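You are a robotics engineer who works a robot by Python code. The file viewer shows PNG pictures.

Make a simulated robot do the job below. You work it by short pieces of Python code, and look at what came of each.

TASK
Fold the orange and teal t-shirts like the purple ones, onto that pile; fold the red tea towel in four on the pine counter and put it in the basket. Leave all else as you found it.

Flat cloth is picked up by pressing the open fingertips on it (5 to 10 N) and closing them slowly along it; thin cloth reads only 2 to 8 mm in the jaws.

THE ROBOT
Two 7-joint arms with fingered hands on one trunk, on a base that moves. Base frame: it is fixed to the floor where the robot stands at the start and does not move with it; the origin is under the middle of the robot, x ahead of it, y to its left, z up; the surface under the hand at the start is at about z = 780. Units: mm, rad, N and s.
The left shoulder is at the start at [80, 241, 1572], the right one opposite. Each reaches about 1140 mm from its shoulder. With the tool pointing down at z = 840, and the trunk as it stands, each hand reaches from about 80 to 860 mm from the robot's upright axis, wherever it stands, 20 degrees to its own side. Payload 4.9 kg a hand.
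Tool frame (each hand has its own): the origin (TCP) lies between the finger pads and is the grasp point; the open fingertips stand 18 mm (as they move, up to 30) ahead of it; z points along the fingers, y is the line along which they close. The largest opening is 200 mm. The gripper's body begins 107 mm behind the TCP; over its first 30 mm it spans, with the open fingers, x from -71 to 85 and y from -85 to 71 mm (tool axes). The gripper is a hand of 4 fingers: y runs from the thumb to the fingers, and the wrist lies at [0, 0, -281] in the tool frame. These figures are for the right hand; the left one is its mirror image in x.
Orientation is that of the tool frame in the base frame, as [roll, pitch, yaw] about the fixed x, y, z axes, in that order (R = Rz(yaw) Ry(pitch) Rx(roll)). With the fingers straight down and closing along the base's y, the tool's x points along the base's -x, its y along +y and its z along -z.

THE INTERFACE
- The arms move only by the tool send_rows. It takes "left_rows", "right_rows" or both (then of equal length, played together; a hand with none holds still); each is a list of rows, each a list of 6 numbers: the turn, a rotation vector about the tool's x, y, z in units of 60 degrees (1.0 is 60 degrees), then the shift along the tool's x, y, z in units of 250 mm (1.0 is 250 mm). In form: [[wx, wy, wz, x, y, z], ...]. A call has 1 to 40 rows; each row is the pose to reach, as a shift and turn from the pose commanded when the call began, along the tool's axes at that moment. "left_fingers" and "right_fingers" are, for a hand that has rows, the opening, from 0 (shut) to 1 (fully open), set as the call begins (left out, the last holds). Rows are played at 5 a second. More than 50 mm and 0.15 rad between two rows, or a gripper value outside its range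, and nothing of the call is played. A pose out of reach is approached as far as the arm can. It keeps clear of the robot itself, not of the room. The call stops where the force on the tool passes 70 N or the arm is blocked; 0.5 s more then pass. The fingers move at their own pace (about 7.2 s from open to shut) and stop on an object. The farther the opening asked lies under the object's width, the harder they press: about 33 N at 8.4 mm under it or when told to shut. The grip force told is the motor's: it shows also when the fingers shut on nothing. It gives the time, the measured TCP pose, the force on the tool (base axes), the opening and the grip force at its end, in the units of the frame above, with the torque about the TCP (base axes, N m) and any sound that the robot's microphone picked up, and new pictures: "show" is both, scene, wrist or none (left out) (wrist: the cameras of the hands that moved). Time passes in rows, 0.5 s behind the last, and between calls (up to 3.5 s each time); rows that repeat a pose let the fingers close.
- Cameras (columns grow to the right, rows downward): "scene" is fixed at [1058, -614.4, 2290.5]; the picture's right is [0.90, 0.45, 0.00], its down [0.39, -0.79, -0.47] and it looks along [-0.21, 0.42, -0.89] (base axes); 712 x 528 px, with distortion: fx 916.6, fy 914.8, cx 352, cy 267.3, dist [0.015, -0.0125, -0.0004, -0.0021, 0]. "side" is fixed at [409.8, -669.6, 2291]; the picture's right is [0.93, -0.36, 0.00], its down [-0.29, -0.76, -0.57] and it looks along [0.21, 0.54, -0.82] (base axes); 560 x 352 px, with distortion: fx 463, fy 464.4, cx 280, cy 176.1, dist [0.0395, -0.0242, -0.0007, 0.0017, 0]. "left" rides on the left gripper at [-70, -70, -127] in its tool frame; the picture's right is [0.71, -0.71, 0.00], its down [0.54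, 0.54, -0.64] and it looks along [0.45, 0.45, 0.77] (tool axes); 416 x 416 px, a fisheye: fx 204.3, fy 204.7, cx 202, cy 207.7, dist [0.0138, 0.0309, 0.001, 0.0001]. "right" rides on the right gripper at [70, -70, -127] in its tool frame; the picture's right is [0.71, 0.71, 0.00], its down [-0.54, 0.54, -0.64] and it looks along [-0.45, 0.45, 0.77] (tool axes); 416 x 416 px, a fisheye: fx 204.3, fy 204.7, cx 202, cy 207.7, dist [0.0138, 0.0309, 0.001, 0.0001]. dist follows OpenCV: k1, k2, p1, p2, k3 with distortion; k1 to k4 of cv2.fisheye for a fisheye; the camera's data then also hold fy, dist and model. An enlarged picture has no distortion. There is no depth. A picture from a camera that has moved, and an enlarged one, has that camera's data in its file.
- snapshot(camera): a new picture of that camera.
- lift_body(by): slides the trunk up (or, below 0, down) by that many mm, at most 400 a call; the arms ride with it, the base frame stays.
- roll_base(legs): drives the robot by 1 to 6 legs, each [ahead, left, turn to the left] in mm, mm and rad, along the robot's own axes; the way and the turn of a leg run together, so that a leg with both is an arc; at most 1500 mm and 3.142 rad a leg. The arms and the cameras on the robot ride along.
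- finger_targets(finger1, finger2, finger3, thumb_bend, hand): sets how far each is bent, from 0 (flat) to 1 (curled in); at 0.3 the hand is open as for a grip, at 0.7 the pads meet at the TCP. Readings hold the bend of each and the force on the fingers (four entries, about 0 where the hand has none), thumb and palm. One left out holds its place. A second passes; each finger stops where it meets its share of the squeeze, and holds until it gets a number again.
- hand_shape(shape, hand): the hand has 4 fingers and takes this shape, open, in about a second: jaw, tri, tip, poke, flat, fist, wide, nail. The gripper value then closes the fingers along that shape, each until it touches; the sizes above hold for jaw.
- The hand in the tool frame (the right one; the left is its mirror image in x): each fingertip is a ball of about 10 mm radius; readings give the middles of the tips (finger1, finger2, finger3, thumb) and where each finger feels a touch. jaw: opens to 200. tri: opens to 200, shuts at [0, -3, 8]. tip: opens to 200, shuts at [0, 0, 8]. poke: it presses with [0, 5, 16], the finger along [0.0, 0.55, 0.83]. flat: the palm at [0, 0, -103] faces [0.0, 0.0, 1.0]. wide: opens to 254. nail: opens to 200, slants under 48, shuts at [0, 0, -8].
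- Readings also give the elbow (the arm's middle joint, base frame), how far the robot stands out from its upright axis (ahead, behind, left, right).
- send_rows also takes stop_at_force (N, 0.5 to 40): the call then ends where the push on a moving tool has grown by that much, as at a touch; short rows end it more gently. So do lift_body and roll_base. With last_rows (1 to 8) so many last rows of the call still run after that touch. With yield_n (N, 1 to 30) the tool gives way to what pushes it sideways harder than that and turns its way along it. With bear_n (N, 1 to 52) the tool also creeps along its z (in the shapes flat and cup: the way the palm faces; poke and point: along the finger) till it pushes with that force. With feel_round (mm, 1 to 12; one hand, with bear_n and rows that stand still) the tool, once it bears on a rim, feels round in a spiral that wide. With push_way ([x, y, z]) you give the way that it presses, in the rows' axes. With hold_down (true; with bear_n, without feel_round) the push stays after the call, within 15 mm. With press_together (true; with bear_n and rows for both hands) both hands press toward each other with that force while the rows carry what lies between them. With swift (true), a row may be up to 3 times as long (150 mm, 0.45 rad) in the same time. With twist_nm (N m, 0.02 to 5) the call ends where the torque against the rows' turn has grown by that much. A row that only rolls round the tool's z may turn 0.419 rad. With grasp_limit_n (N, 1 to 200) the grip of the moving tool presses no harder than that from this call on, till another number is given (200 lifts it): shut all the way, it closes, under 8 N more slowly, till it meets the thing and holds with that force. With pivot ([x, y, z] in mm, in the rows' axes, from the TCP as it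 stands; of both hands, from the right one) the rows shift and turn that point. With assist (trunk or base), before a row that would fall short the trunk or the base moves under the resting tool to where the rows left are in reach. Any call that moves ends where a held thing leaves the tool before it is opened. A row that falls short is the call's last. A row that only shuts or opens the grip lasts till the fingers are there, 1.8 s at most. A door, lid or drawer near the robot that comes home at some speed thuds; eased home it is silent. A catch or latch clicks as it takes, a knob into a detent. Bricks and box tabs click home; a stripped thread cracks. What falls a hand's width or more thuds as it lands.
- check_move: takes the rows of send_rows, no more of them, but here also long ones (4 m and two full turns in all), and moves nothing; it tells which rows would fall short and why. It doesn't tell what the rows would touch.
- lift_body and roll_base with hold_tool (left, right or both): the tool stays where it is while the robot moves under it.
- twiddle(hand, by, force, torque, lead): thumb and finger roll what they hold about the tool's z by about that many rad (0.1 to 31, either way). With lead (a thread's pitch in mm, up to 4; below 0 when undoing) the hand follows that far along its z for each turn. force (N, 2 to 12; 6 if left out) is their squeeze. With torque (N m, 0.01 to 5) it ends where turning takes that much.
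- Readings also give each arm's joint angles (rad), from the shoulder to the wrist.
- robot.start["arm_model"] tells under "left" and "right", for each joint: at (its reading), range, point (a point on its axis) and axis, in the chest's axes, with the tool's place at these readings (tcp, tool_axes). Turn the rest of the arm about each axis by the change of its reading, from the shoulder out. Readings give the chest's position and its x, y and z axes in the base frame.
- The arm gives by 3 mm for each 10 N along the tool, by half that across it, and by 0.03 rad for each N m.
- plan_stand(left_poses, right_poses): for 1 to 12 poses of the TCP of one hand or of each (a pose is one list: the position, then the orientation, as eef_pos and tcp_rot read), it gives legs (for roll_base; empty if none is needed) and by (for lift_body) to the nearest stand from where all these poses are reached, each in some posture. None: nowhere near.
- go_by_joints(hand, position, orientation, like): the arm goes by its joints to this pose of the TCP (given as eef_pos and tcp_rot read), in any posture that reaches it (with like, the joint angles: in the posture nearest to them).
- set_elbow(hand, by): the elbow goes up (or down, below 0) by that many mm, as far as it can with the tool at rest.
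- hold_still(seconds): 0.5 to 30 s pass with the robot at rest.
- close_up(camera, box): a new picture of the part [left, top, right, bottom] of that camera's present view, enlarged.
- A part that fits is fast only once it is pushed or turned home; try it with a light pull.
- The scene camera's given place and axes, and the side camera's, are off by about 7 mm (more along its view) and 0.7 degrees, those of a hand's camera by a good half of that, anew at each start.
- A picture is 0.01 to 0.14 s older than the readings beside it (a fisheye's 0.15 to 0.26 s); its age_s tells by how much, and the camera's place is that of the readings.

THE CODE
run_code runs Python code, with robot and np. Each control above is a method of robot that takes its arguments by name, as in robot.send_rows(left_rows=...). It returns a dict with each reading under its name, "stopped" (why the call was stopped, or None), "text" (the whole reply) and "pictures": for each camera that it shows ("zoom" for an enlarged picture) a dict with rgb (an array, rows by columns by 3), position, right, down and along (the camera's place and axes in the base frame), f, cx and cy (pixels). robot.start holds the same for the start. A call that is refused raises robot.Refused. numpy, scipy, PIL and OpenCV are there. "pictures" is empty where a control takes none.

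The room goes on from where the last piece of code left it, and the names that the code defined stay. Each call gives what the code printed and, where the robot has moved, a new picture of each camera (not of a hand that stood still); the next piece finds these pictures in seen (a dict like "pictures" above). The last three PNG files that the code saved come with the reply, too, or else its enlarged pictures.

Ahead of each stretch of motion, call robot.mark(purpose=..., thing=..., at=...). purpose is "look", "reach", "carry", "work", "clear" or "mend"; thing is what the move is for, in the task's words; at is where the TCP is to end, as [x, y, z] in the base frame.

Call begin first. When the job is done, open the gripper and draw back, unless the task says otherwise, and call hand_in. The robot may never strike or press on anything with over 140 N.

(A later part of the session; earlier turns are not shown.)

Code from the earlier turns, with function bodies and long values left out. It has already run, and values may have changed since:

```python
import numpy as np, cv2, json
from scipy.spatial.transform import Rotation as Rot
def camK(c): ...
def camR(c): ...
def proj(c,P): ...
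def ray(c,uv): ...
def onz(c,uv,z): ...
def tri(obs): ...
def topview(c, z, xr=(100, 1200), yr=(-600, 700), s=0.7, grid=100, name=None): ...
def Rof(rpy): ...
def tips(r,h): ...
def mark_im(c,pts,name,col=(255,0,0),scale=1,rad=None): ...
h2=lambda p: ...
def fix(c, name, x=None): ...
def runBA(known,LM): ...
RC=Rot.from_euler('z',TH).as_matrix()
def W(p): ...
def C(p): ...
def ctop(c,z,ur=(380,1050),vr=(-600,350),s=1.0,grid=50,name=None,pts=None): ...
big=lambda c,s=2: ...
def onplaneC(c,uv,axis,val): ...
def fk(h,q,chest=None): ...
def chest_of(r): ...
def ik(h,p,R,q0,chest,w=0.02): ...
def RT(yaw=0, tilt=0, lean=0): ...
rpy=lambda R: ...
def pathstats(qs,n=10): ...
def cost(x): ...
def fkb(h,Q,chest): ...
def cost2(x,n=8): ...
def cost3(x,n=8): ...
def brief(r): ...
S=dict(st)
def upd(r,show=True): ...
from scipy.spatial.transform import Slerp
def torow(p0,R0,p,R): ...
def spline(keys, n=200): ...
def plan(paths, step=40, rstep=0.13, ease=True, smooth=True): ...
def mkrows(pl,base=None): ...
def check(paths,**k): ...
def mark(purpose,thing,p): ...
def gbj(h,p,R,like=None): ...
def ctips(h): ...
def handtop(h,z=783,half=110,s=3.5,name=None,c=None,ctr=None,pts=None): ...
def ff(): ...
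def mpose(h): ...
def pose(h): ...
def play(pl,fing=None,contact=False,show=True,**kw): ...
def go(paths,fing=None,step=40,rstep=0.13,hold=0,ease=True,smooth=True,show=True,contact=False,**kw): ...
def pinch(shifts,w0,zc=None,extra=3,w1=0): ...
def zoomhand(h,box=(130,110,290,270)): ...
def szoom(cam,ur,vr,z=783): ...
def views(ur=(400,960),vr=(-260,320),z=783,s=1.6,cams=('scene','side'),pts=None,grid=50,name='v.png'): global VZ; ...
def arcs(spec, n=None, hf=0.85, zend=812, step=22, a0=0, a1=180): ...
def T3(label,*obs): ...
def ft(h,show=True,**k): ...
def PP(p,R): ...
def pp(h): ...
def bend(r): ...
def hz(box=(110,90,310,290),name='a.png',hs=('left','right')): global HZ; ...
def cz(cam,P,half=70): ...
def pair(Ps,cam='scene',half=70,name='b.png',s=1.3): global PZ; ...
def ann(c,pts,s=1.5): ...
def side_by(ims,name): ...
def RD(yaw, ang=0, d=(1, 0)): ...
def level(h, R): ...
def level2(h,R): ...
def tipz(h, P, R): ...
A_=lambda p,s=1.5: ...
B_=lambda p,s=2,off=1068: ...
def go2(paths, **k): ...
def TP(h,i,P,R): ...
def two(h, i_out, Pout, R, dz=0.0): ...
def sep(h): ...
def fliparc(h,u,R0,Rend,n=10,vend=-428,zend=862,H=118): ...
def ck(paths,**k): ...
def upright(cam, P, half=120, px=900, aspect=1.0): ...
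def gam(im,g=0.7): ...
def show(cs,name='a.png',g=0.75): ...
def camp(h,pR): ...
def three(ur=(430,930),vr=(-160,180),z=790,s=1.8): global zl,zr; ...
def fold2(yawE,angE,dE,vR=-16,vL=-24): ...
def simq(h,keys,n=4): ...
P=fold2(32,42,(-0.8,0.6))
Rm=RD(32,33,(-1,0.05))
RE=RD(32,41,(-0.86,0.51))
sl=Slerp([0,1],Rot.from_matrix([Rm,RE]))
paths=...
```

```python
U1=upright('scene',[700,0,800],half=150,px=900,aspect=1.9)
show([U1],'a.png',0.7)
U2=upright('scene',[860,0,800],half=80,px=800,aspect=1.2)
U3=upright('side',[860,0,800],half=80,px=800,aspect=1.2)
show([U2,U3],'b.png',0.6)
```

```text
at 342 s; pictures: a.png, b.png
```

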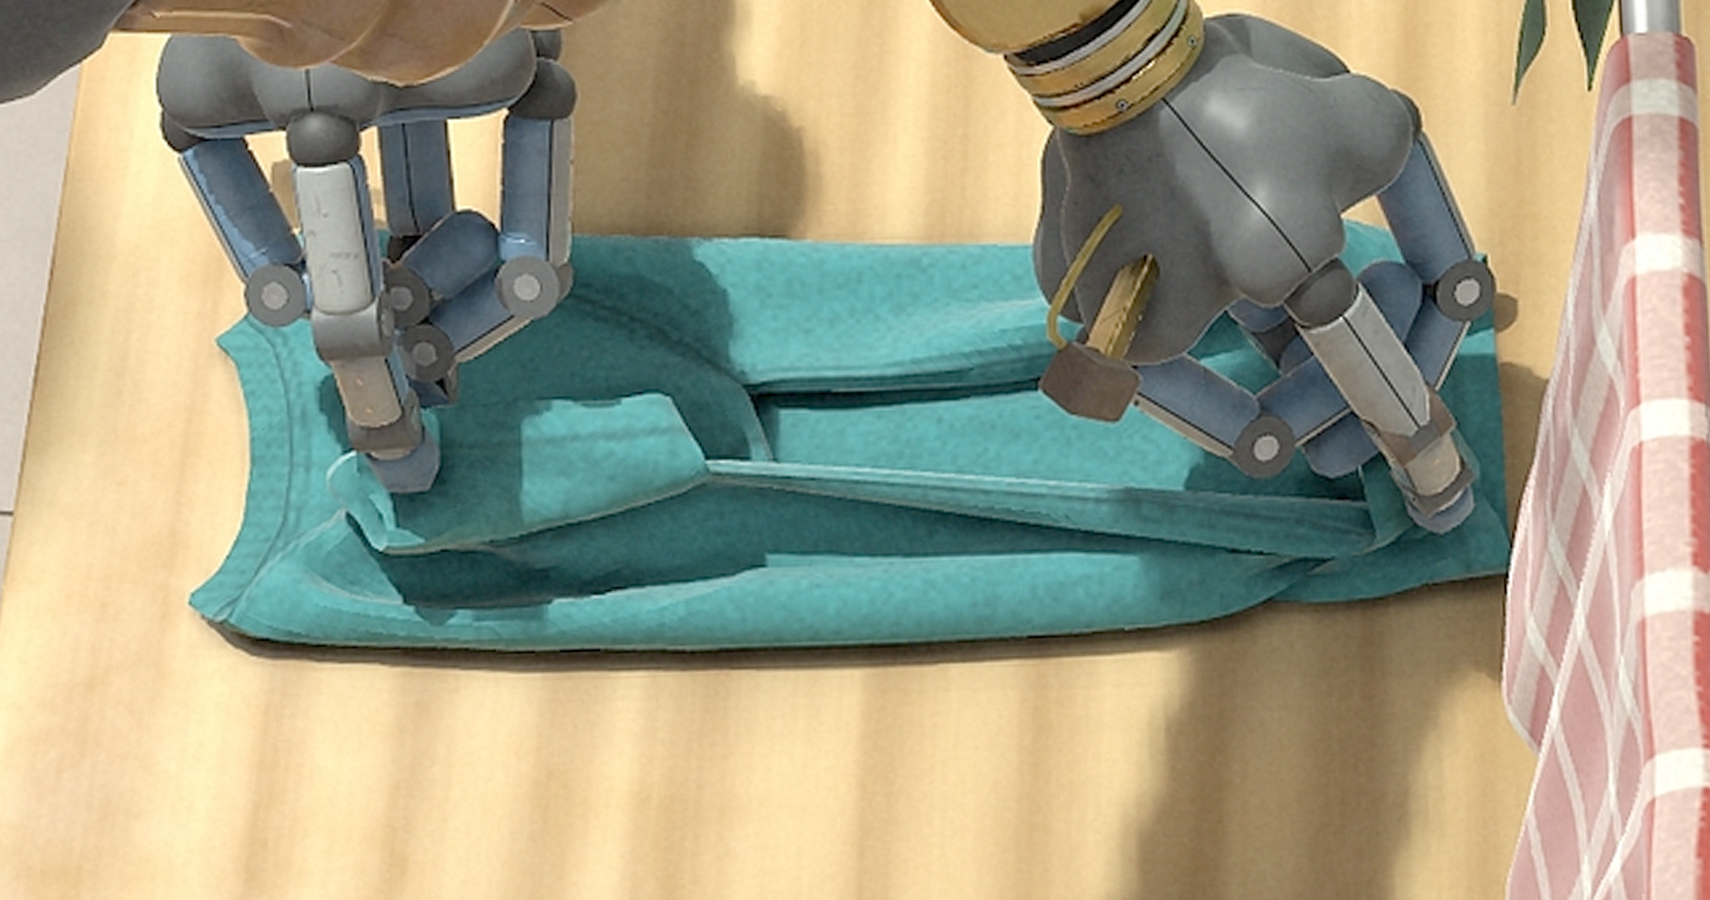

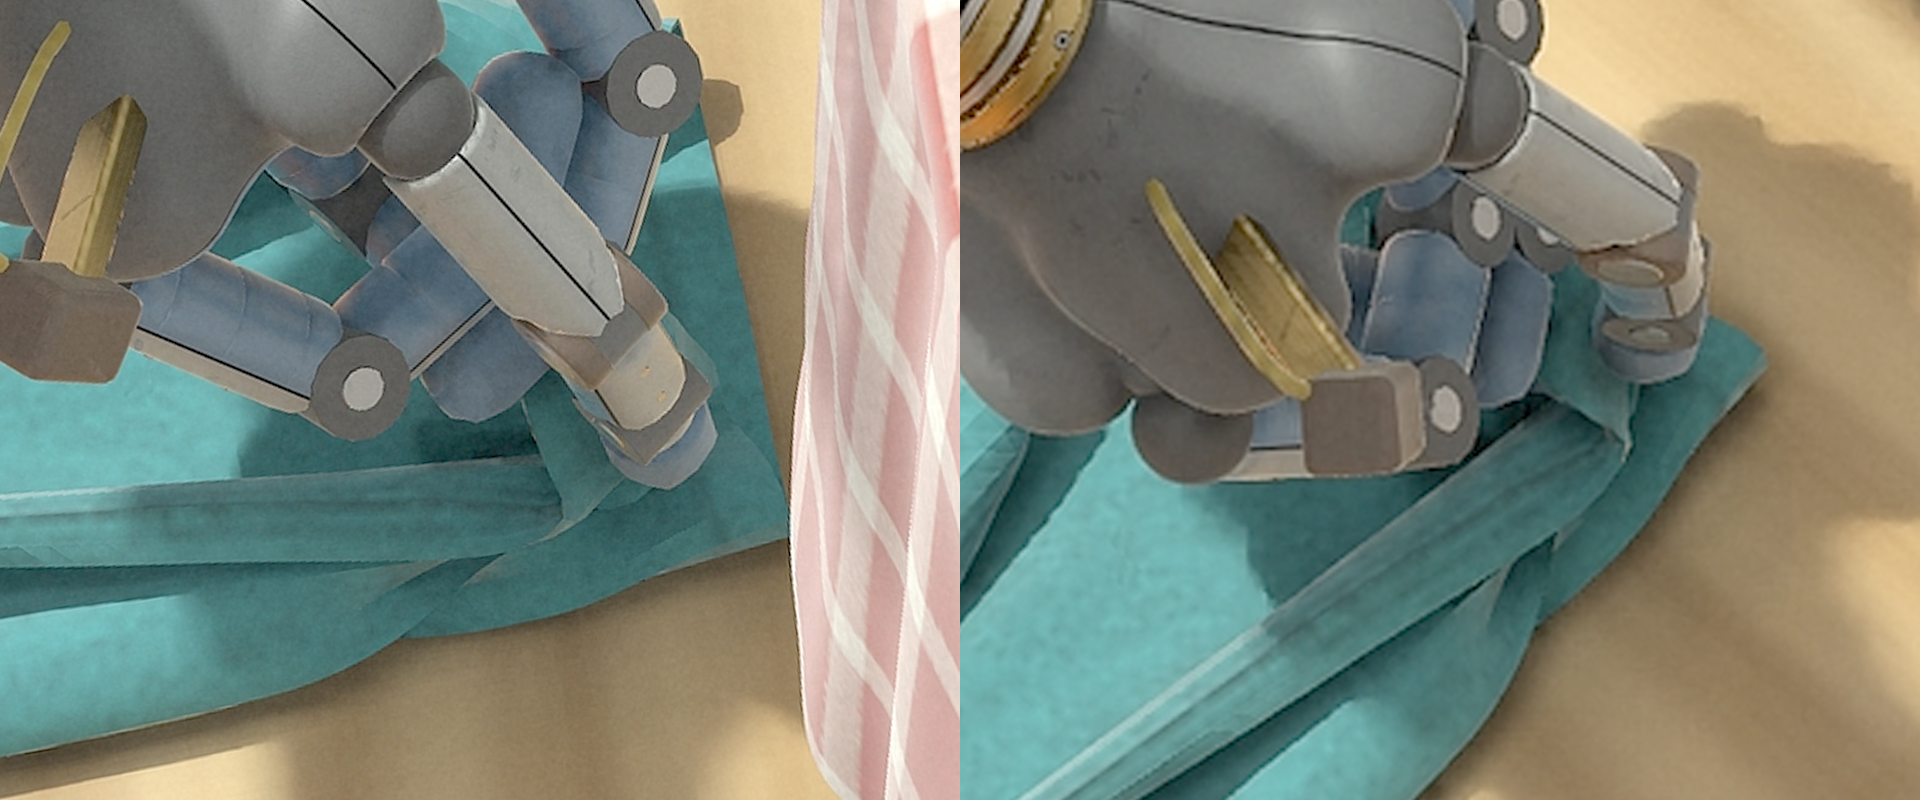

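```python
RF=RD(7,40,(-0.95,0.3)); sl=Slerp([0,1],Rot.from_matrix([RE,RF]))
paths={'right':[PP([890,-8,836],sl(0.35).as_matrix()),PP([889,16,836],sl(0.75).as_matrix()),PP([888,26,816],RF)],
       'left':[PP([556,-28,829],RT(-180,10,-44)),PP([556,-26,826],RT(-180,10,-44)),PP([557,-24,822],RT(-180,10,-44))]}
print(ck(paths,step=14))
for q,e in simq('right',paths['right']): print(np.round(q,2),round(e,3))
```

```text
6 rows: every row is in reach
[-0.1   1.17 -2.04  0.75 -2.36  1.01  2.58] 0.0
[-0.09  1.16 -2.    0.78 -2.42  0.99  2.79] 0.0
[-0.11  1.12 -1.98  0.72 -2.46  0.93  2.92] 0.0
at 342 s; pictures: scene, side
```

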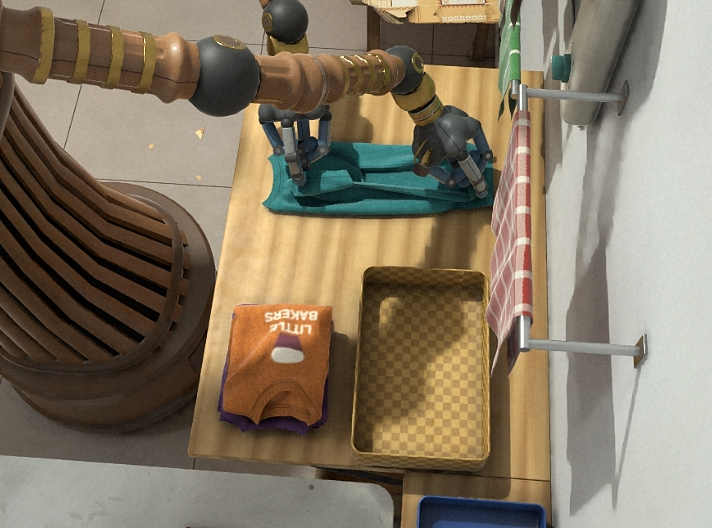

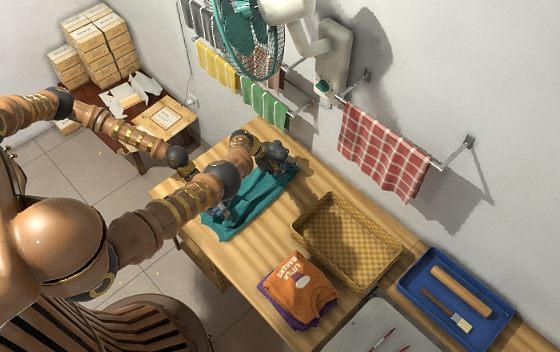

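```python
RF=RD(10,39,(-0.95,0.3)); sl=Slerp([0,1],Rot.from_matrix([RE,RF]))
paths={'right':[PP([890,-10,834],sl(0.45).as_matrix()),PP([889,14,833],sl(0.9).as_matrix()),PP([889,20,822],RF)],
       'left':[PP([556,-28,829],RT(-180,10,-44)),PP([556,-26,826],RT(-180,10,-44)),PP([557,-24,823],RT(-180,10,-44))]}
mark('work','teal t-shirt (fold right side in)',paths['right'][-1][0])
r=go(paths,step=14,hold=1)
print(sep('left'),sep('right'),pp('left'),pp('right'))
U1=upright('scene',[700,0,800],half=150,px=900,aspect=1.9)
show([U1],'a.png',0.7)
U2=upright('scene',[860,0,800],half=80,px=800,aspect=1.2)
U3=upright('side',[860,0,800],half=80,px=800,aspect=1.2)
show([U2,U3],'b.png',0.6)
```

```text
6 rows
t=343.6 stopped=None
 left C=[556.1 -18.6 828.8] F=[-1.8 -2.4  1.1] w=60.1 gf=0.1 q=[ 0.95  0.95 -2.15  1.72  1.26 -0.48 -0.86] elb=[ 316.  496. 1203.]
 right C=[883.1  20.9 828.5] F=[-0.6 -1.7  3.4] w=58.3 gf=0.2 q=[-0.06  1.15 -2.    0.81 -2.45  0.95  2.87] elb=[ 486. -189. 1282.]
19.8 19.6 [557.09714854 -24.21158621 823.14320424] [887.93038628  19.39983753 822.27764867]
at 344 s; pictures: scene, right, left, side, a.png, b.png
```

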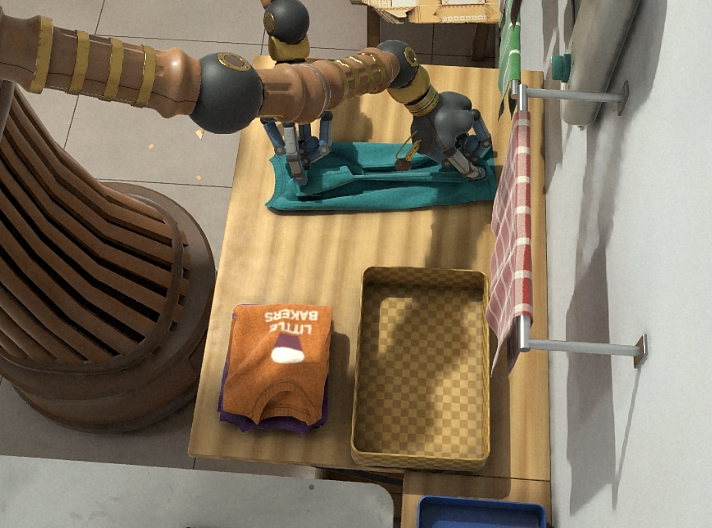

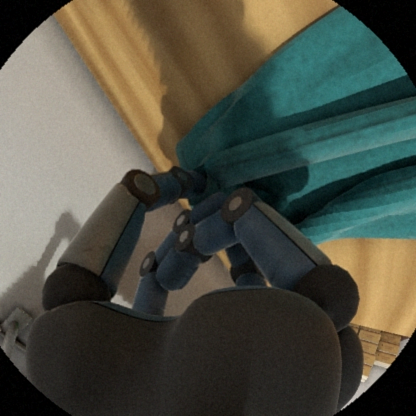

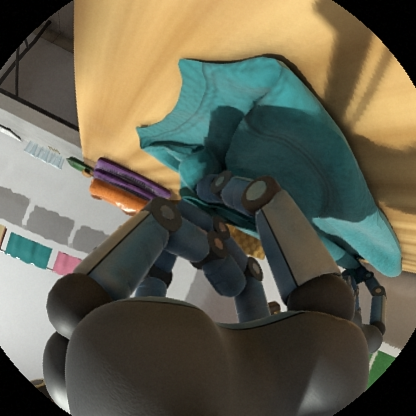

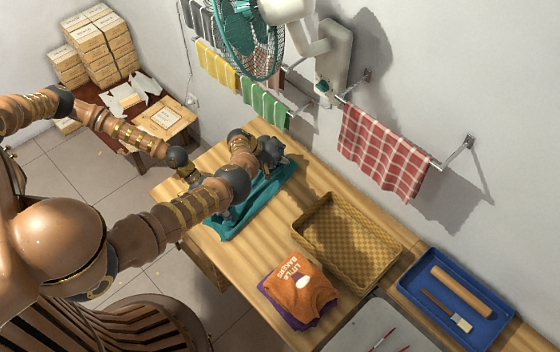

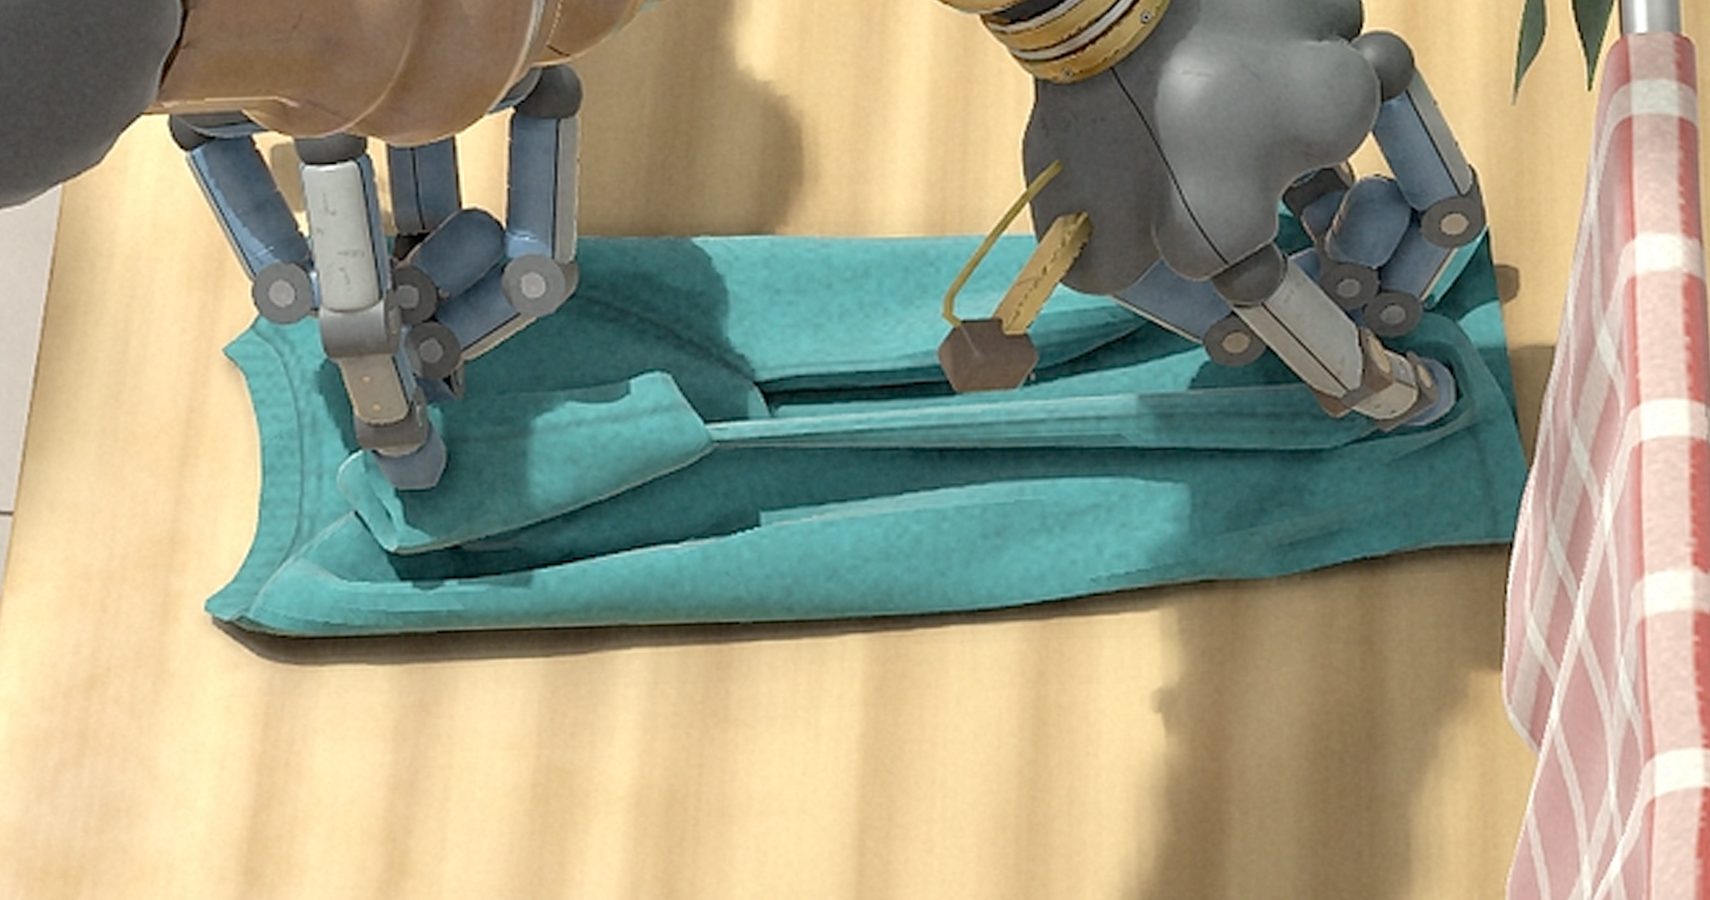

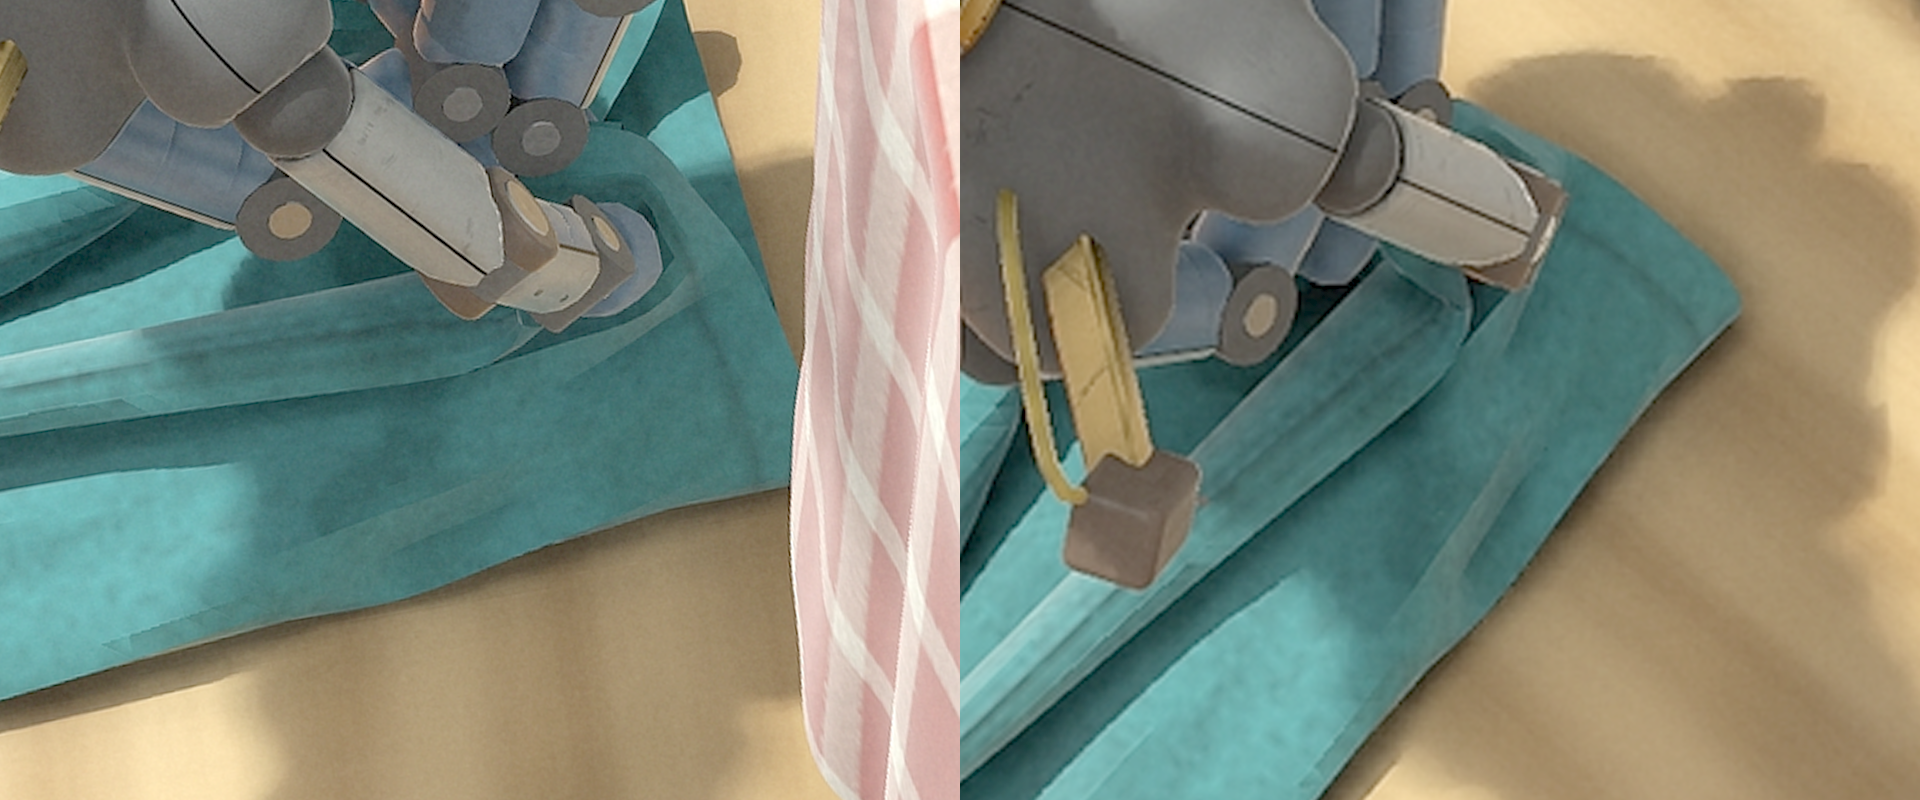

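```python
RF2=RD(12,40,(-0.88,0.47))
paths={'right':[PP([889,-8,846],RF),PP([889,-52,850],RF2),PP([889,-88,828],RF2),PP([889,-70,828],RF2),PP([889,-46,816],RF2)],
       'left':[PP([557,-38,842],RT(-180,10,-42)),PP([557,-66,858],RT(-180,10,-40)),PP([557,-88,856],RT(-180,10,-40)),PP([557,-68,846],RT(-180,10,-42)),PP([557,-42,826],RT(-180,10,-44))]}
print(ck(paths,step=18))
qs=simq('right',paths['right'])
for q,e in qs: print(np.round(q,2),round(e,3))
if max(q[6] for q,e in qs)<2.95:
    mark('mend','teal t-shirt (widen the right fold)',paths['right'][-1][0])
    r=go(paths,step=18,hold=1)
    print(sep('left'),sep('right'),pp('left'),pp('right'))
    U1=upright('scene',[700,0,800],half=150,px=900,aspect=1.9)
    show([U1],'a.png',0.7)
    views(ur=(430,950),vr=(-160,180),z=790,s=2.0)
```

```text
11 rows: every row is in reach
[ 0.02  1.19 -2.01  0.92 -2.46  0.98  2.88] 0.0
[ 0.03  1.2  -2.04  0.9  -2.41  1.07  2.78] 0.0
[ 0.08  1.18 -2.07  0.91 -2.45  1.03  2.79] 0.0
[ 0.04  1.17 -2.06  0.87 -2.43  1.03  2.78] 0.0
[-0.04  1.14 -2.03  0.75 -2.41  1.    2.76] 0.0
12 rows
t=346.9 stopped=None
 left C=[555.8 -36.5 831.7] F=[-0.3 -2.   0.5] w=60.1 gf=0.0 q=[ 0.92  0.93 -2.13  1.72  1.22 -0.5  -0.81] elb=[ 322.  485. 1198.]
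 right C=[884.7 -43.8 822.6] F=[ 1.9 -0.7  5.2] w=58.3 gf=0.1 q=[-0.02  1.15 -2.05  0.8  -2.42  1.02  2.78] elb=[ 489. -205. 1282.]
19.8 19.6 [556.73866328 -42.02156353 826.02378624] [889.18801562 -46.18490945 816.46150245]
at 347 s; pictures: scene, right, left, side, a.png, v.png
```

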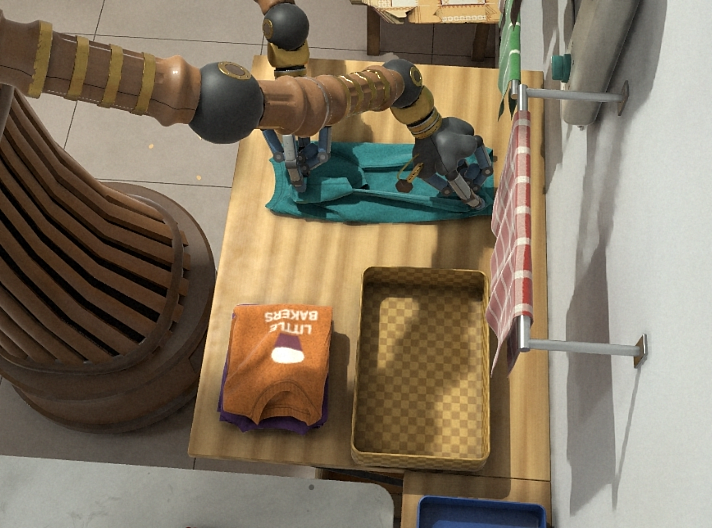

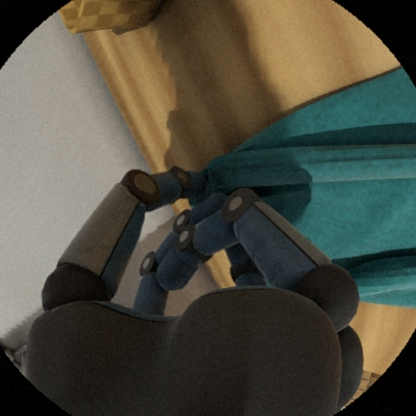

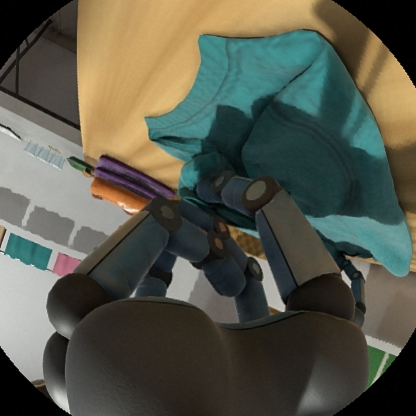

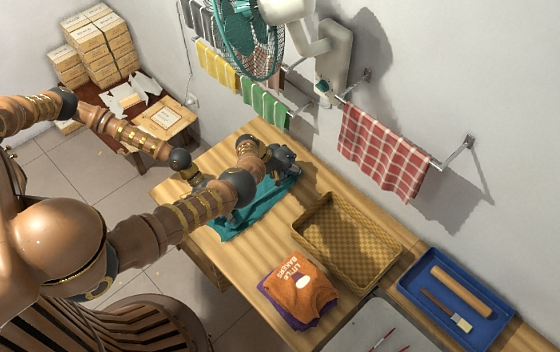

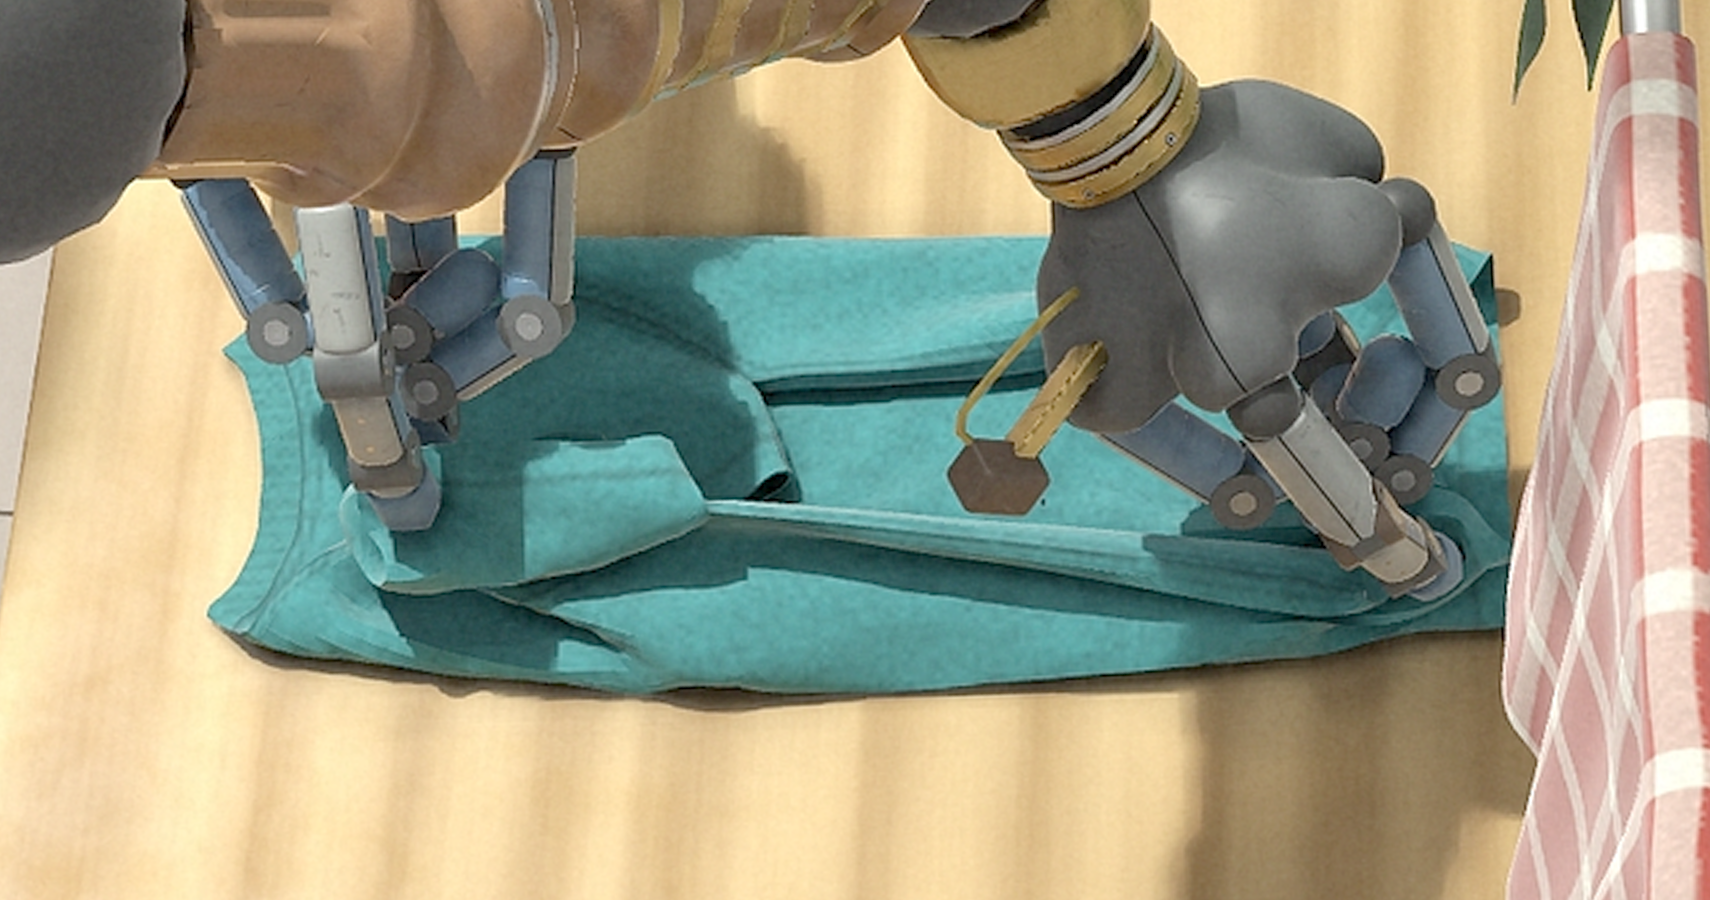

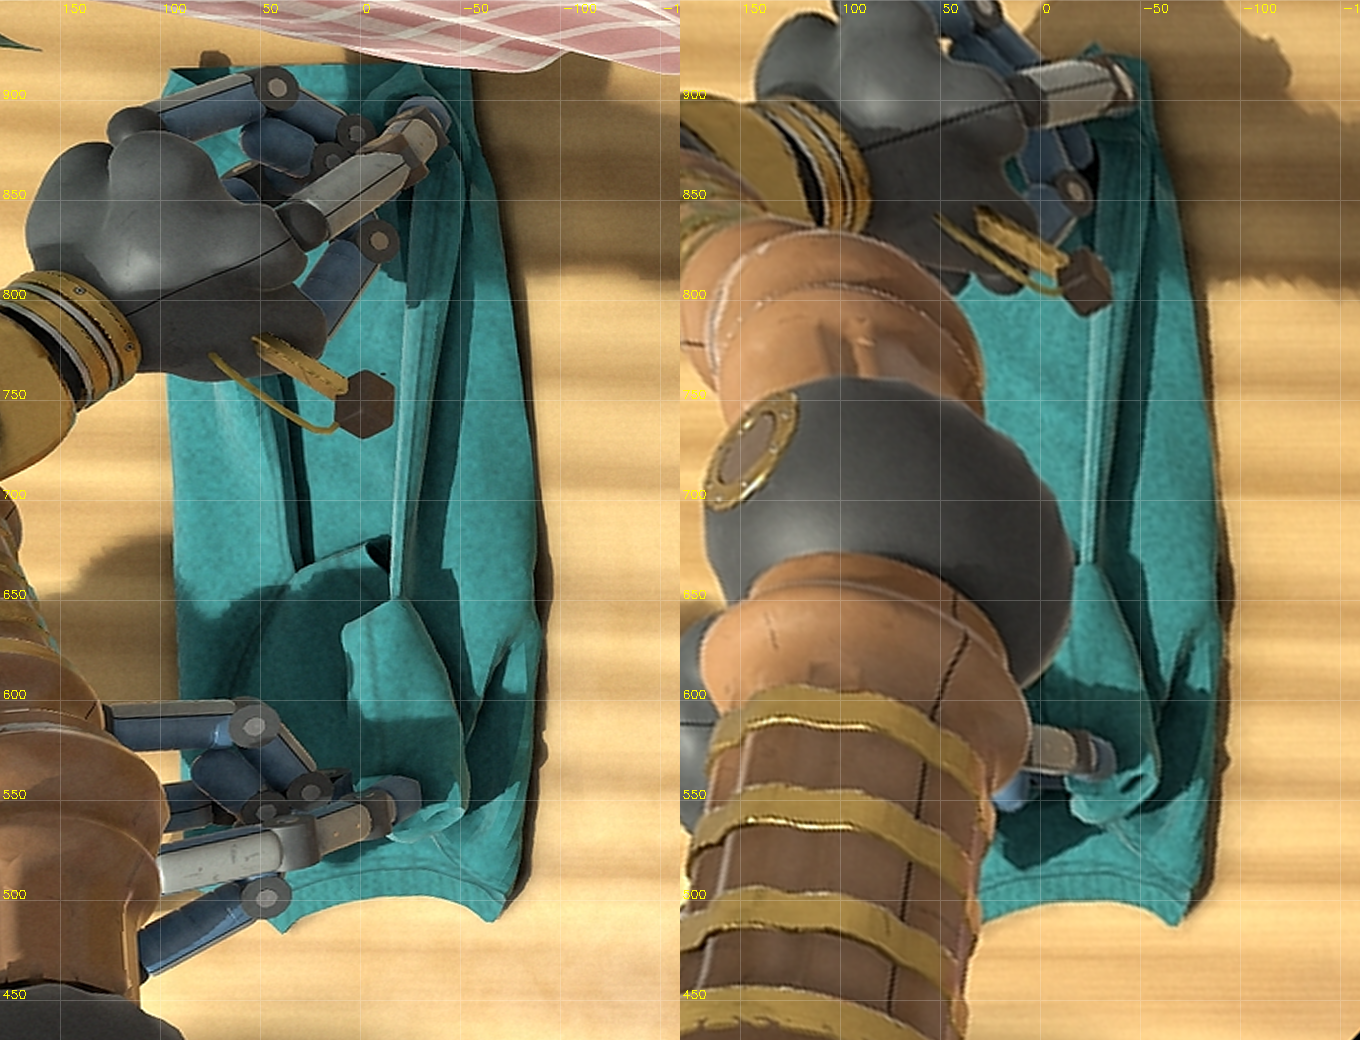

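```python
pL,RL_=mpose('left'); pR,RR_=mpose('right')
mark('clear','teal t-shirt',pL+[0,25,60])
ft('left',finger2=bend(26),thumb_bend=bend(20))
ft('right',finger2=bend(18),thumb_bend=bend(30))
paths={'left':[PP([557,-24,842],RT(-180,10,-40)),PP([556,0,890],RT(-180,10,-24))],
       'right':[PP([880,-32,836],RF2),PP([862,-14,885],RD(20,36,(-0.9,0.44)))]}
r=go2(paths,step=25,hold=1)
print(sep('left'),sep('right'),pp('left'),pp('right'))
U1=upright('scene',[700,0,800],half=150,px=900,aspect=1.9)
show([U1],'a.png',0.7)
views(ur=(430,950),vr=(-160,180),z=790,s=2.0)
```

```text
t 348.4 left [[26.3, 0.1, -61.4], [-0.3, 26.8, 7.7], [-15.7, 0.3, -32.7], [-0.4, -15.7, 5.3]] [1.0, 0.63, 0.89, 0.68] [0.0, 0.1, 0.0, 0.1, 0.1, 0.1] gf 0.1 w 59.5 F [-0.6 -1.9  0.5] z 831.8
t 349.6 right [[-26.9, 0.7, -61.5], [0.0, 20.3, 7.8], [16.2, 0.3, -31.2], [-0.1, -25.4, 5.0]] [1.0, 0.66, 0.88, 0.63] [0.1, 0.0, 0.0, 0.0, 0.0, 0.0] gf 0.1 w 61.1 F [ 2.4 -0.9  5.2] z 822.6
5 rows
t=351.5 stopped=None
 left C=[554.9   2.9 896.8] F=[ 0.  -1.3 -1.4] w=59.5 gf=0.1 q=[ 0.88  1.03 -2.02  1.97  0.85 -0.98 -0.33] elb=[ 352.  494. 1235.]
 right C=[858.4 -11.8 890.9] F=[ 2.1 -1.2  4.4] w=61.1 gf=0.1 q=[ 0.06  1.29 -2.05  1.09 -2.33  1.13  2.69] elb=[ 515. -240. 1339.]
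45.0 46.4 [ 5.56215397e+02 -3.60910025e-01  8.89621651e+02] [862.59293127 -13.84329681 884.41649363]
at 352 s; pictures: scene, right, left, side, a.png, v.png
```

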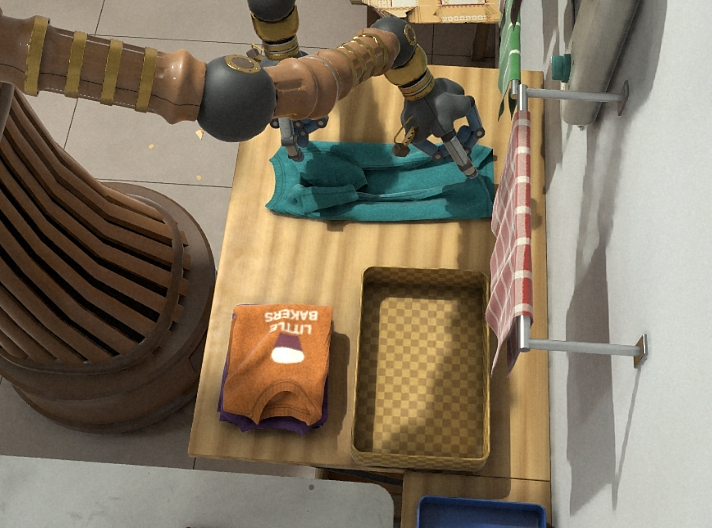

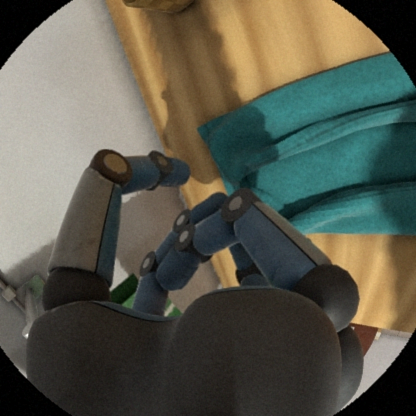

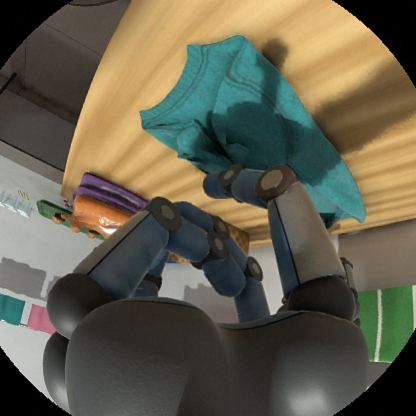

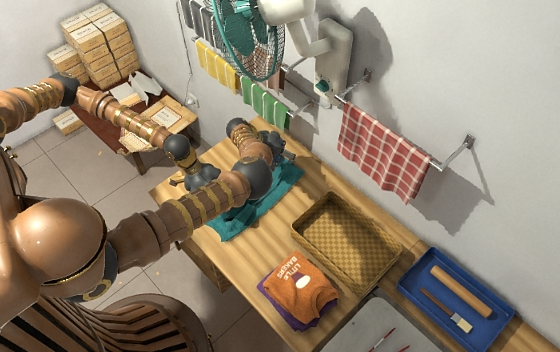

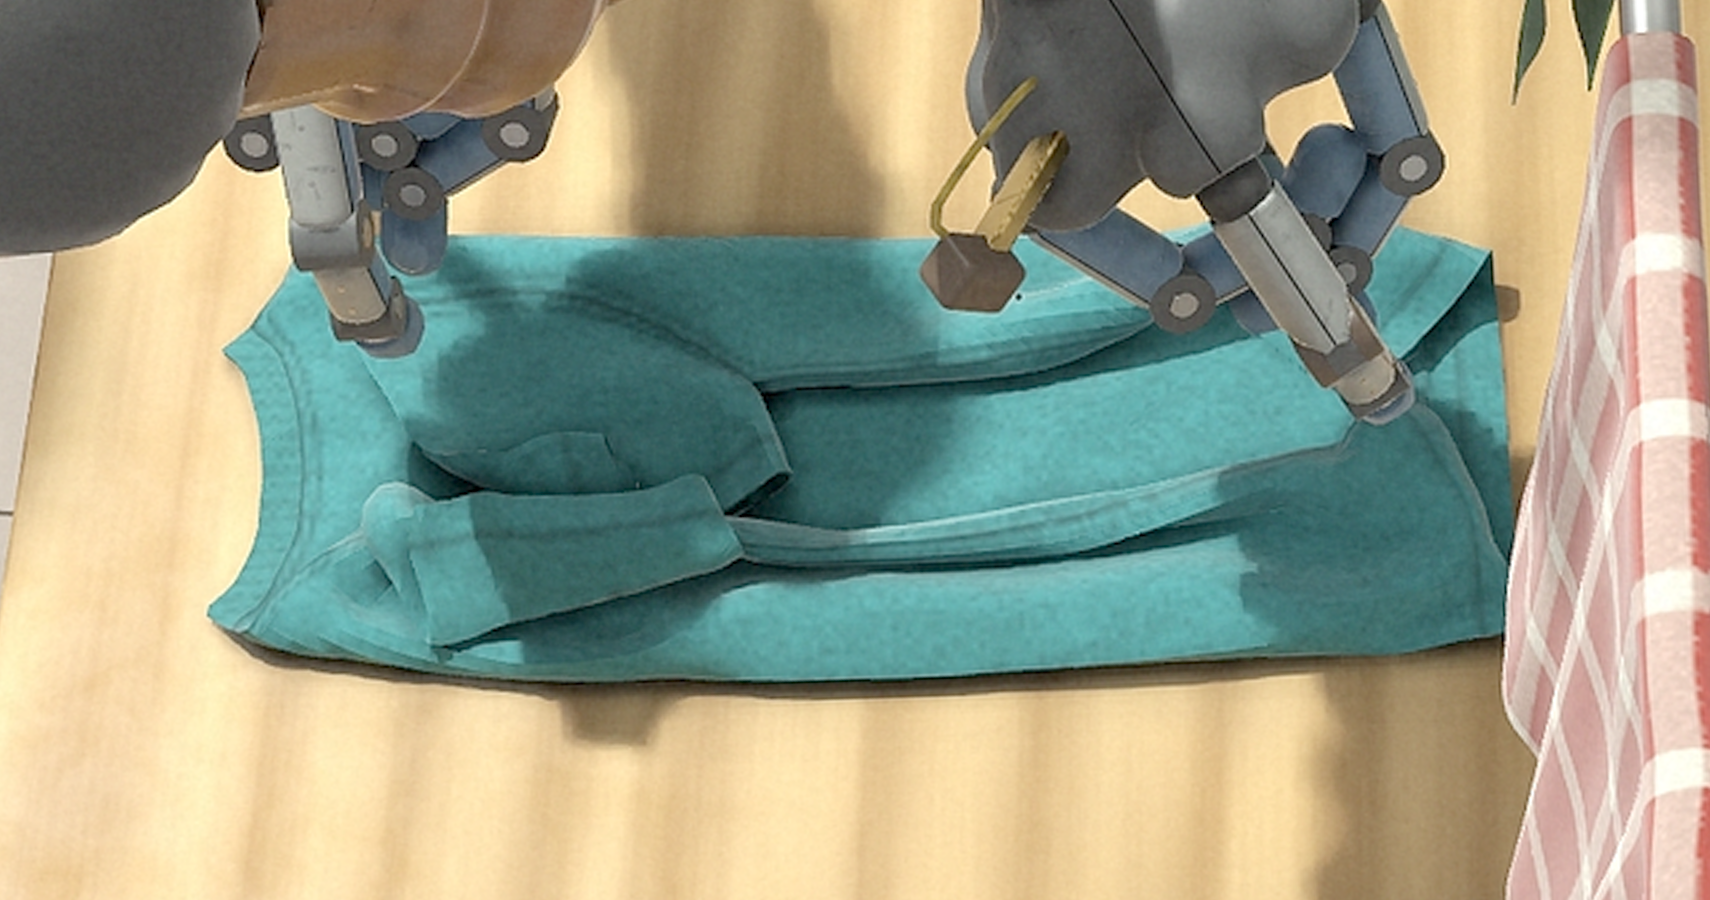

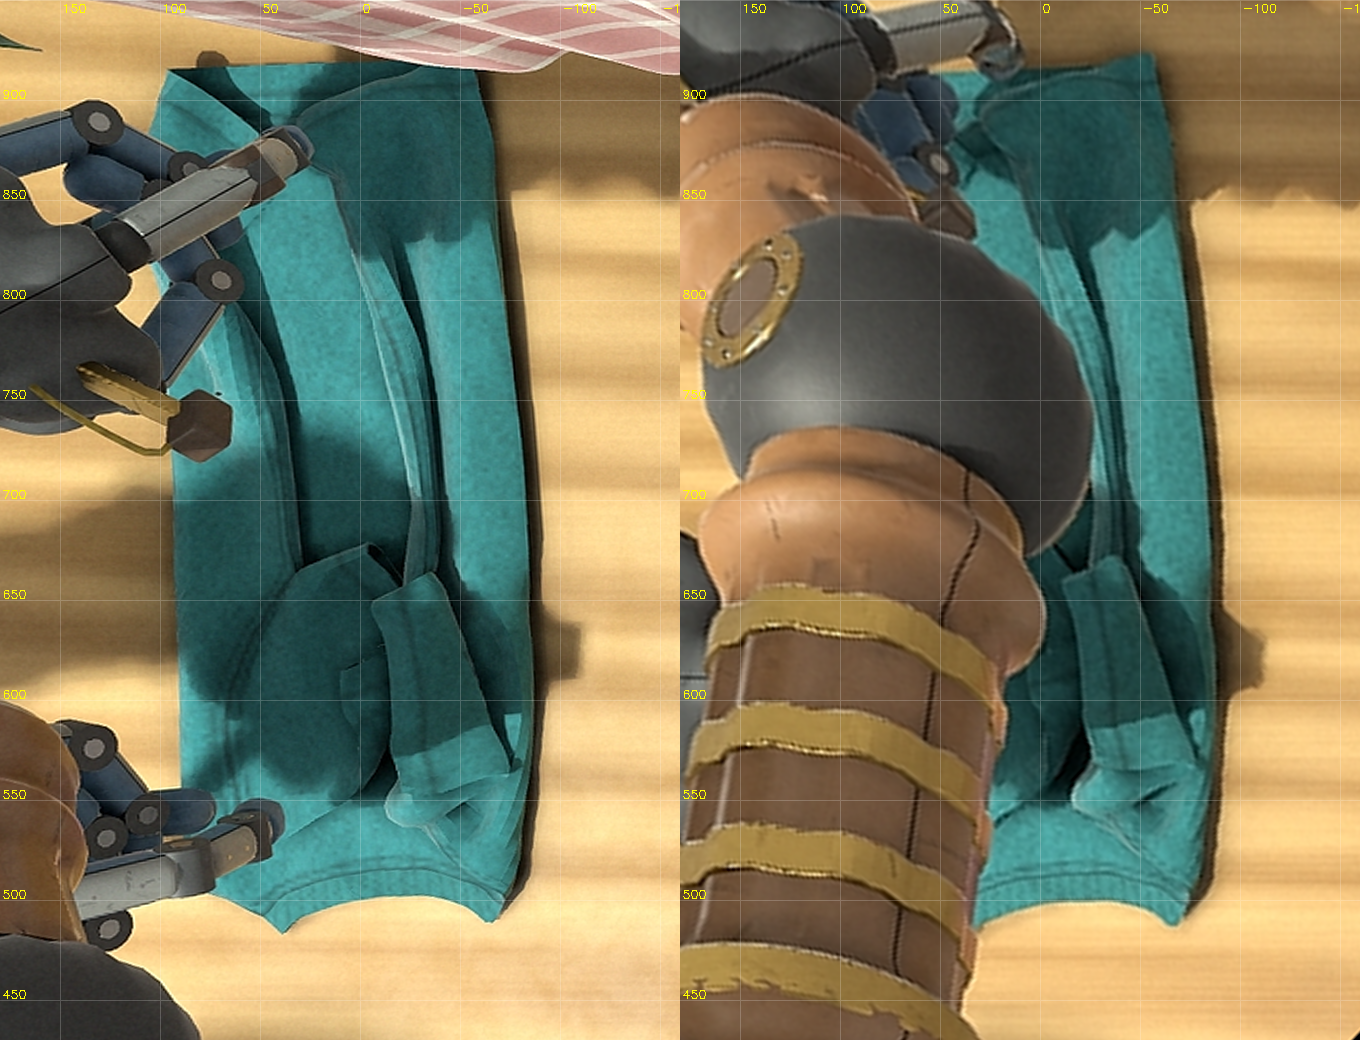

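```python
def segd(a0,a1,b0,b1):
    t=np.linspace(0,1,25)[:,None]; A=a0+(a1-a0)*t; B=b0+(b1-b0)*t
    return np.linalg.norm(A[:,None]-B[None],axis=2).min()
def armpts(h,q):
    P,R=fk(h,q,chest_of(S)); P=C(np.array(P)); return P
def sim2(paths,step=30,verbose=True):
    pl=plan(paths,step); q={h:np.array(S[h+'_joint angles']) for h in('left','right')}; n=len(next(iter(pl.values())))
    for i in range(n):
        e={}
        for h in pl: q[h],e[h]=ik(h,W(pl[h][i][0]),RC@pl[h][i][1],q[h],chest_of(S))
        A={h:armpts(h,q[h]) for h in q}
        sg={h:[(A[h][3],A[h][5]),(A[h][5],A[h][5]+(A[h][-1]-A[h][5])*0.62)] for h in q}
        d=[[round(segd(*a,*b)) for b in sg['right']] for a in sg['left']]
        if verbose and (i%2==0 or i==n-1): print(i,d,{h:(np.round(q[h][3:],1).tolist(),round(e[h],2),np.round(A[h][3]).astype(int).tolist()) for h in pl})
print(np.round(armpts('left',np.array(S['left_joint angles']))))
U1=upright('scene',[600,-30,800],half=80,px=800,aspect=1.2)
U2=upright('side',[600,-30,800],half=80,px=800,aspect=1.2)
show([U1,U2],'a.png',0.65)
```

```text
[[  87.  228. 1591.]
 [  87.  228. 1481.]
 [ 160.  317. 1412.]
 [ 353.  493. 1235.]
 [ 422.  381. 1191.]
 [ 505.  116. 1152.]
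 [ 517.   87. 1089.]
 [ 552.    2.  900.]]
at 352 s; pictures: a.png
```

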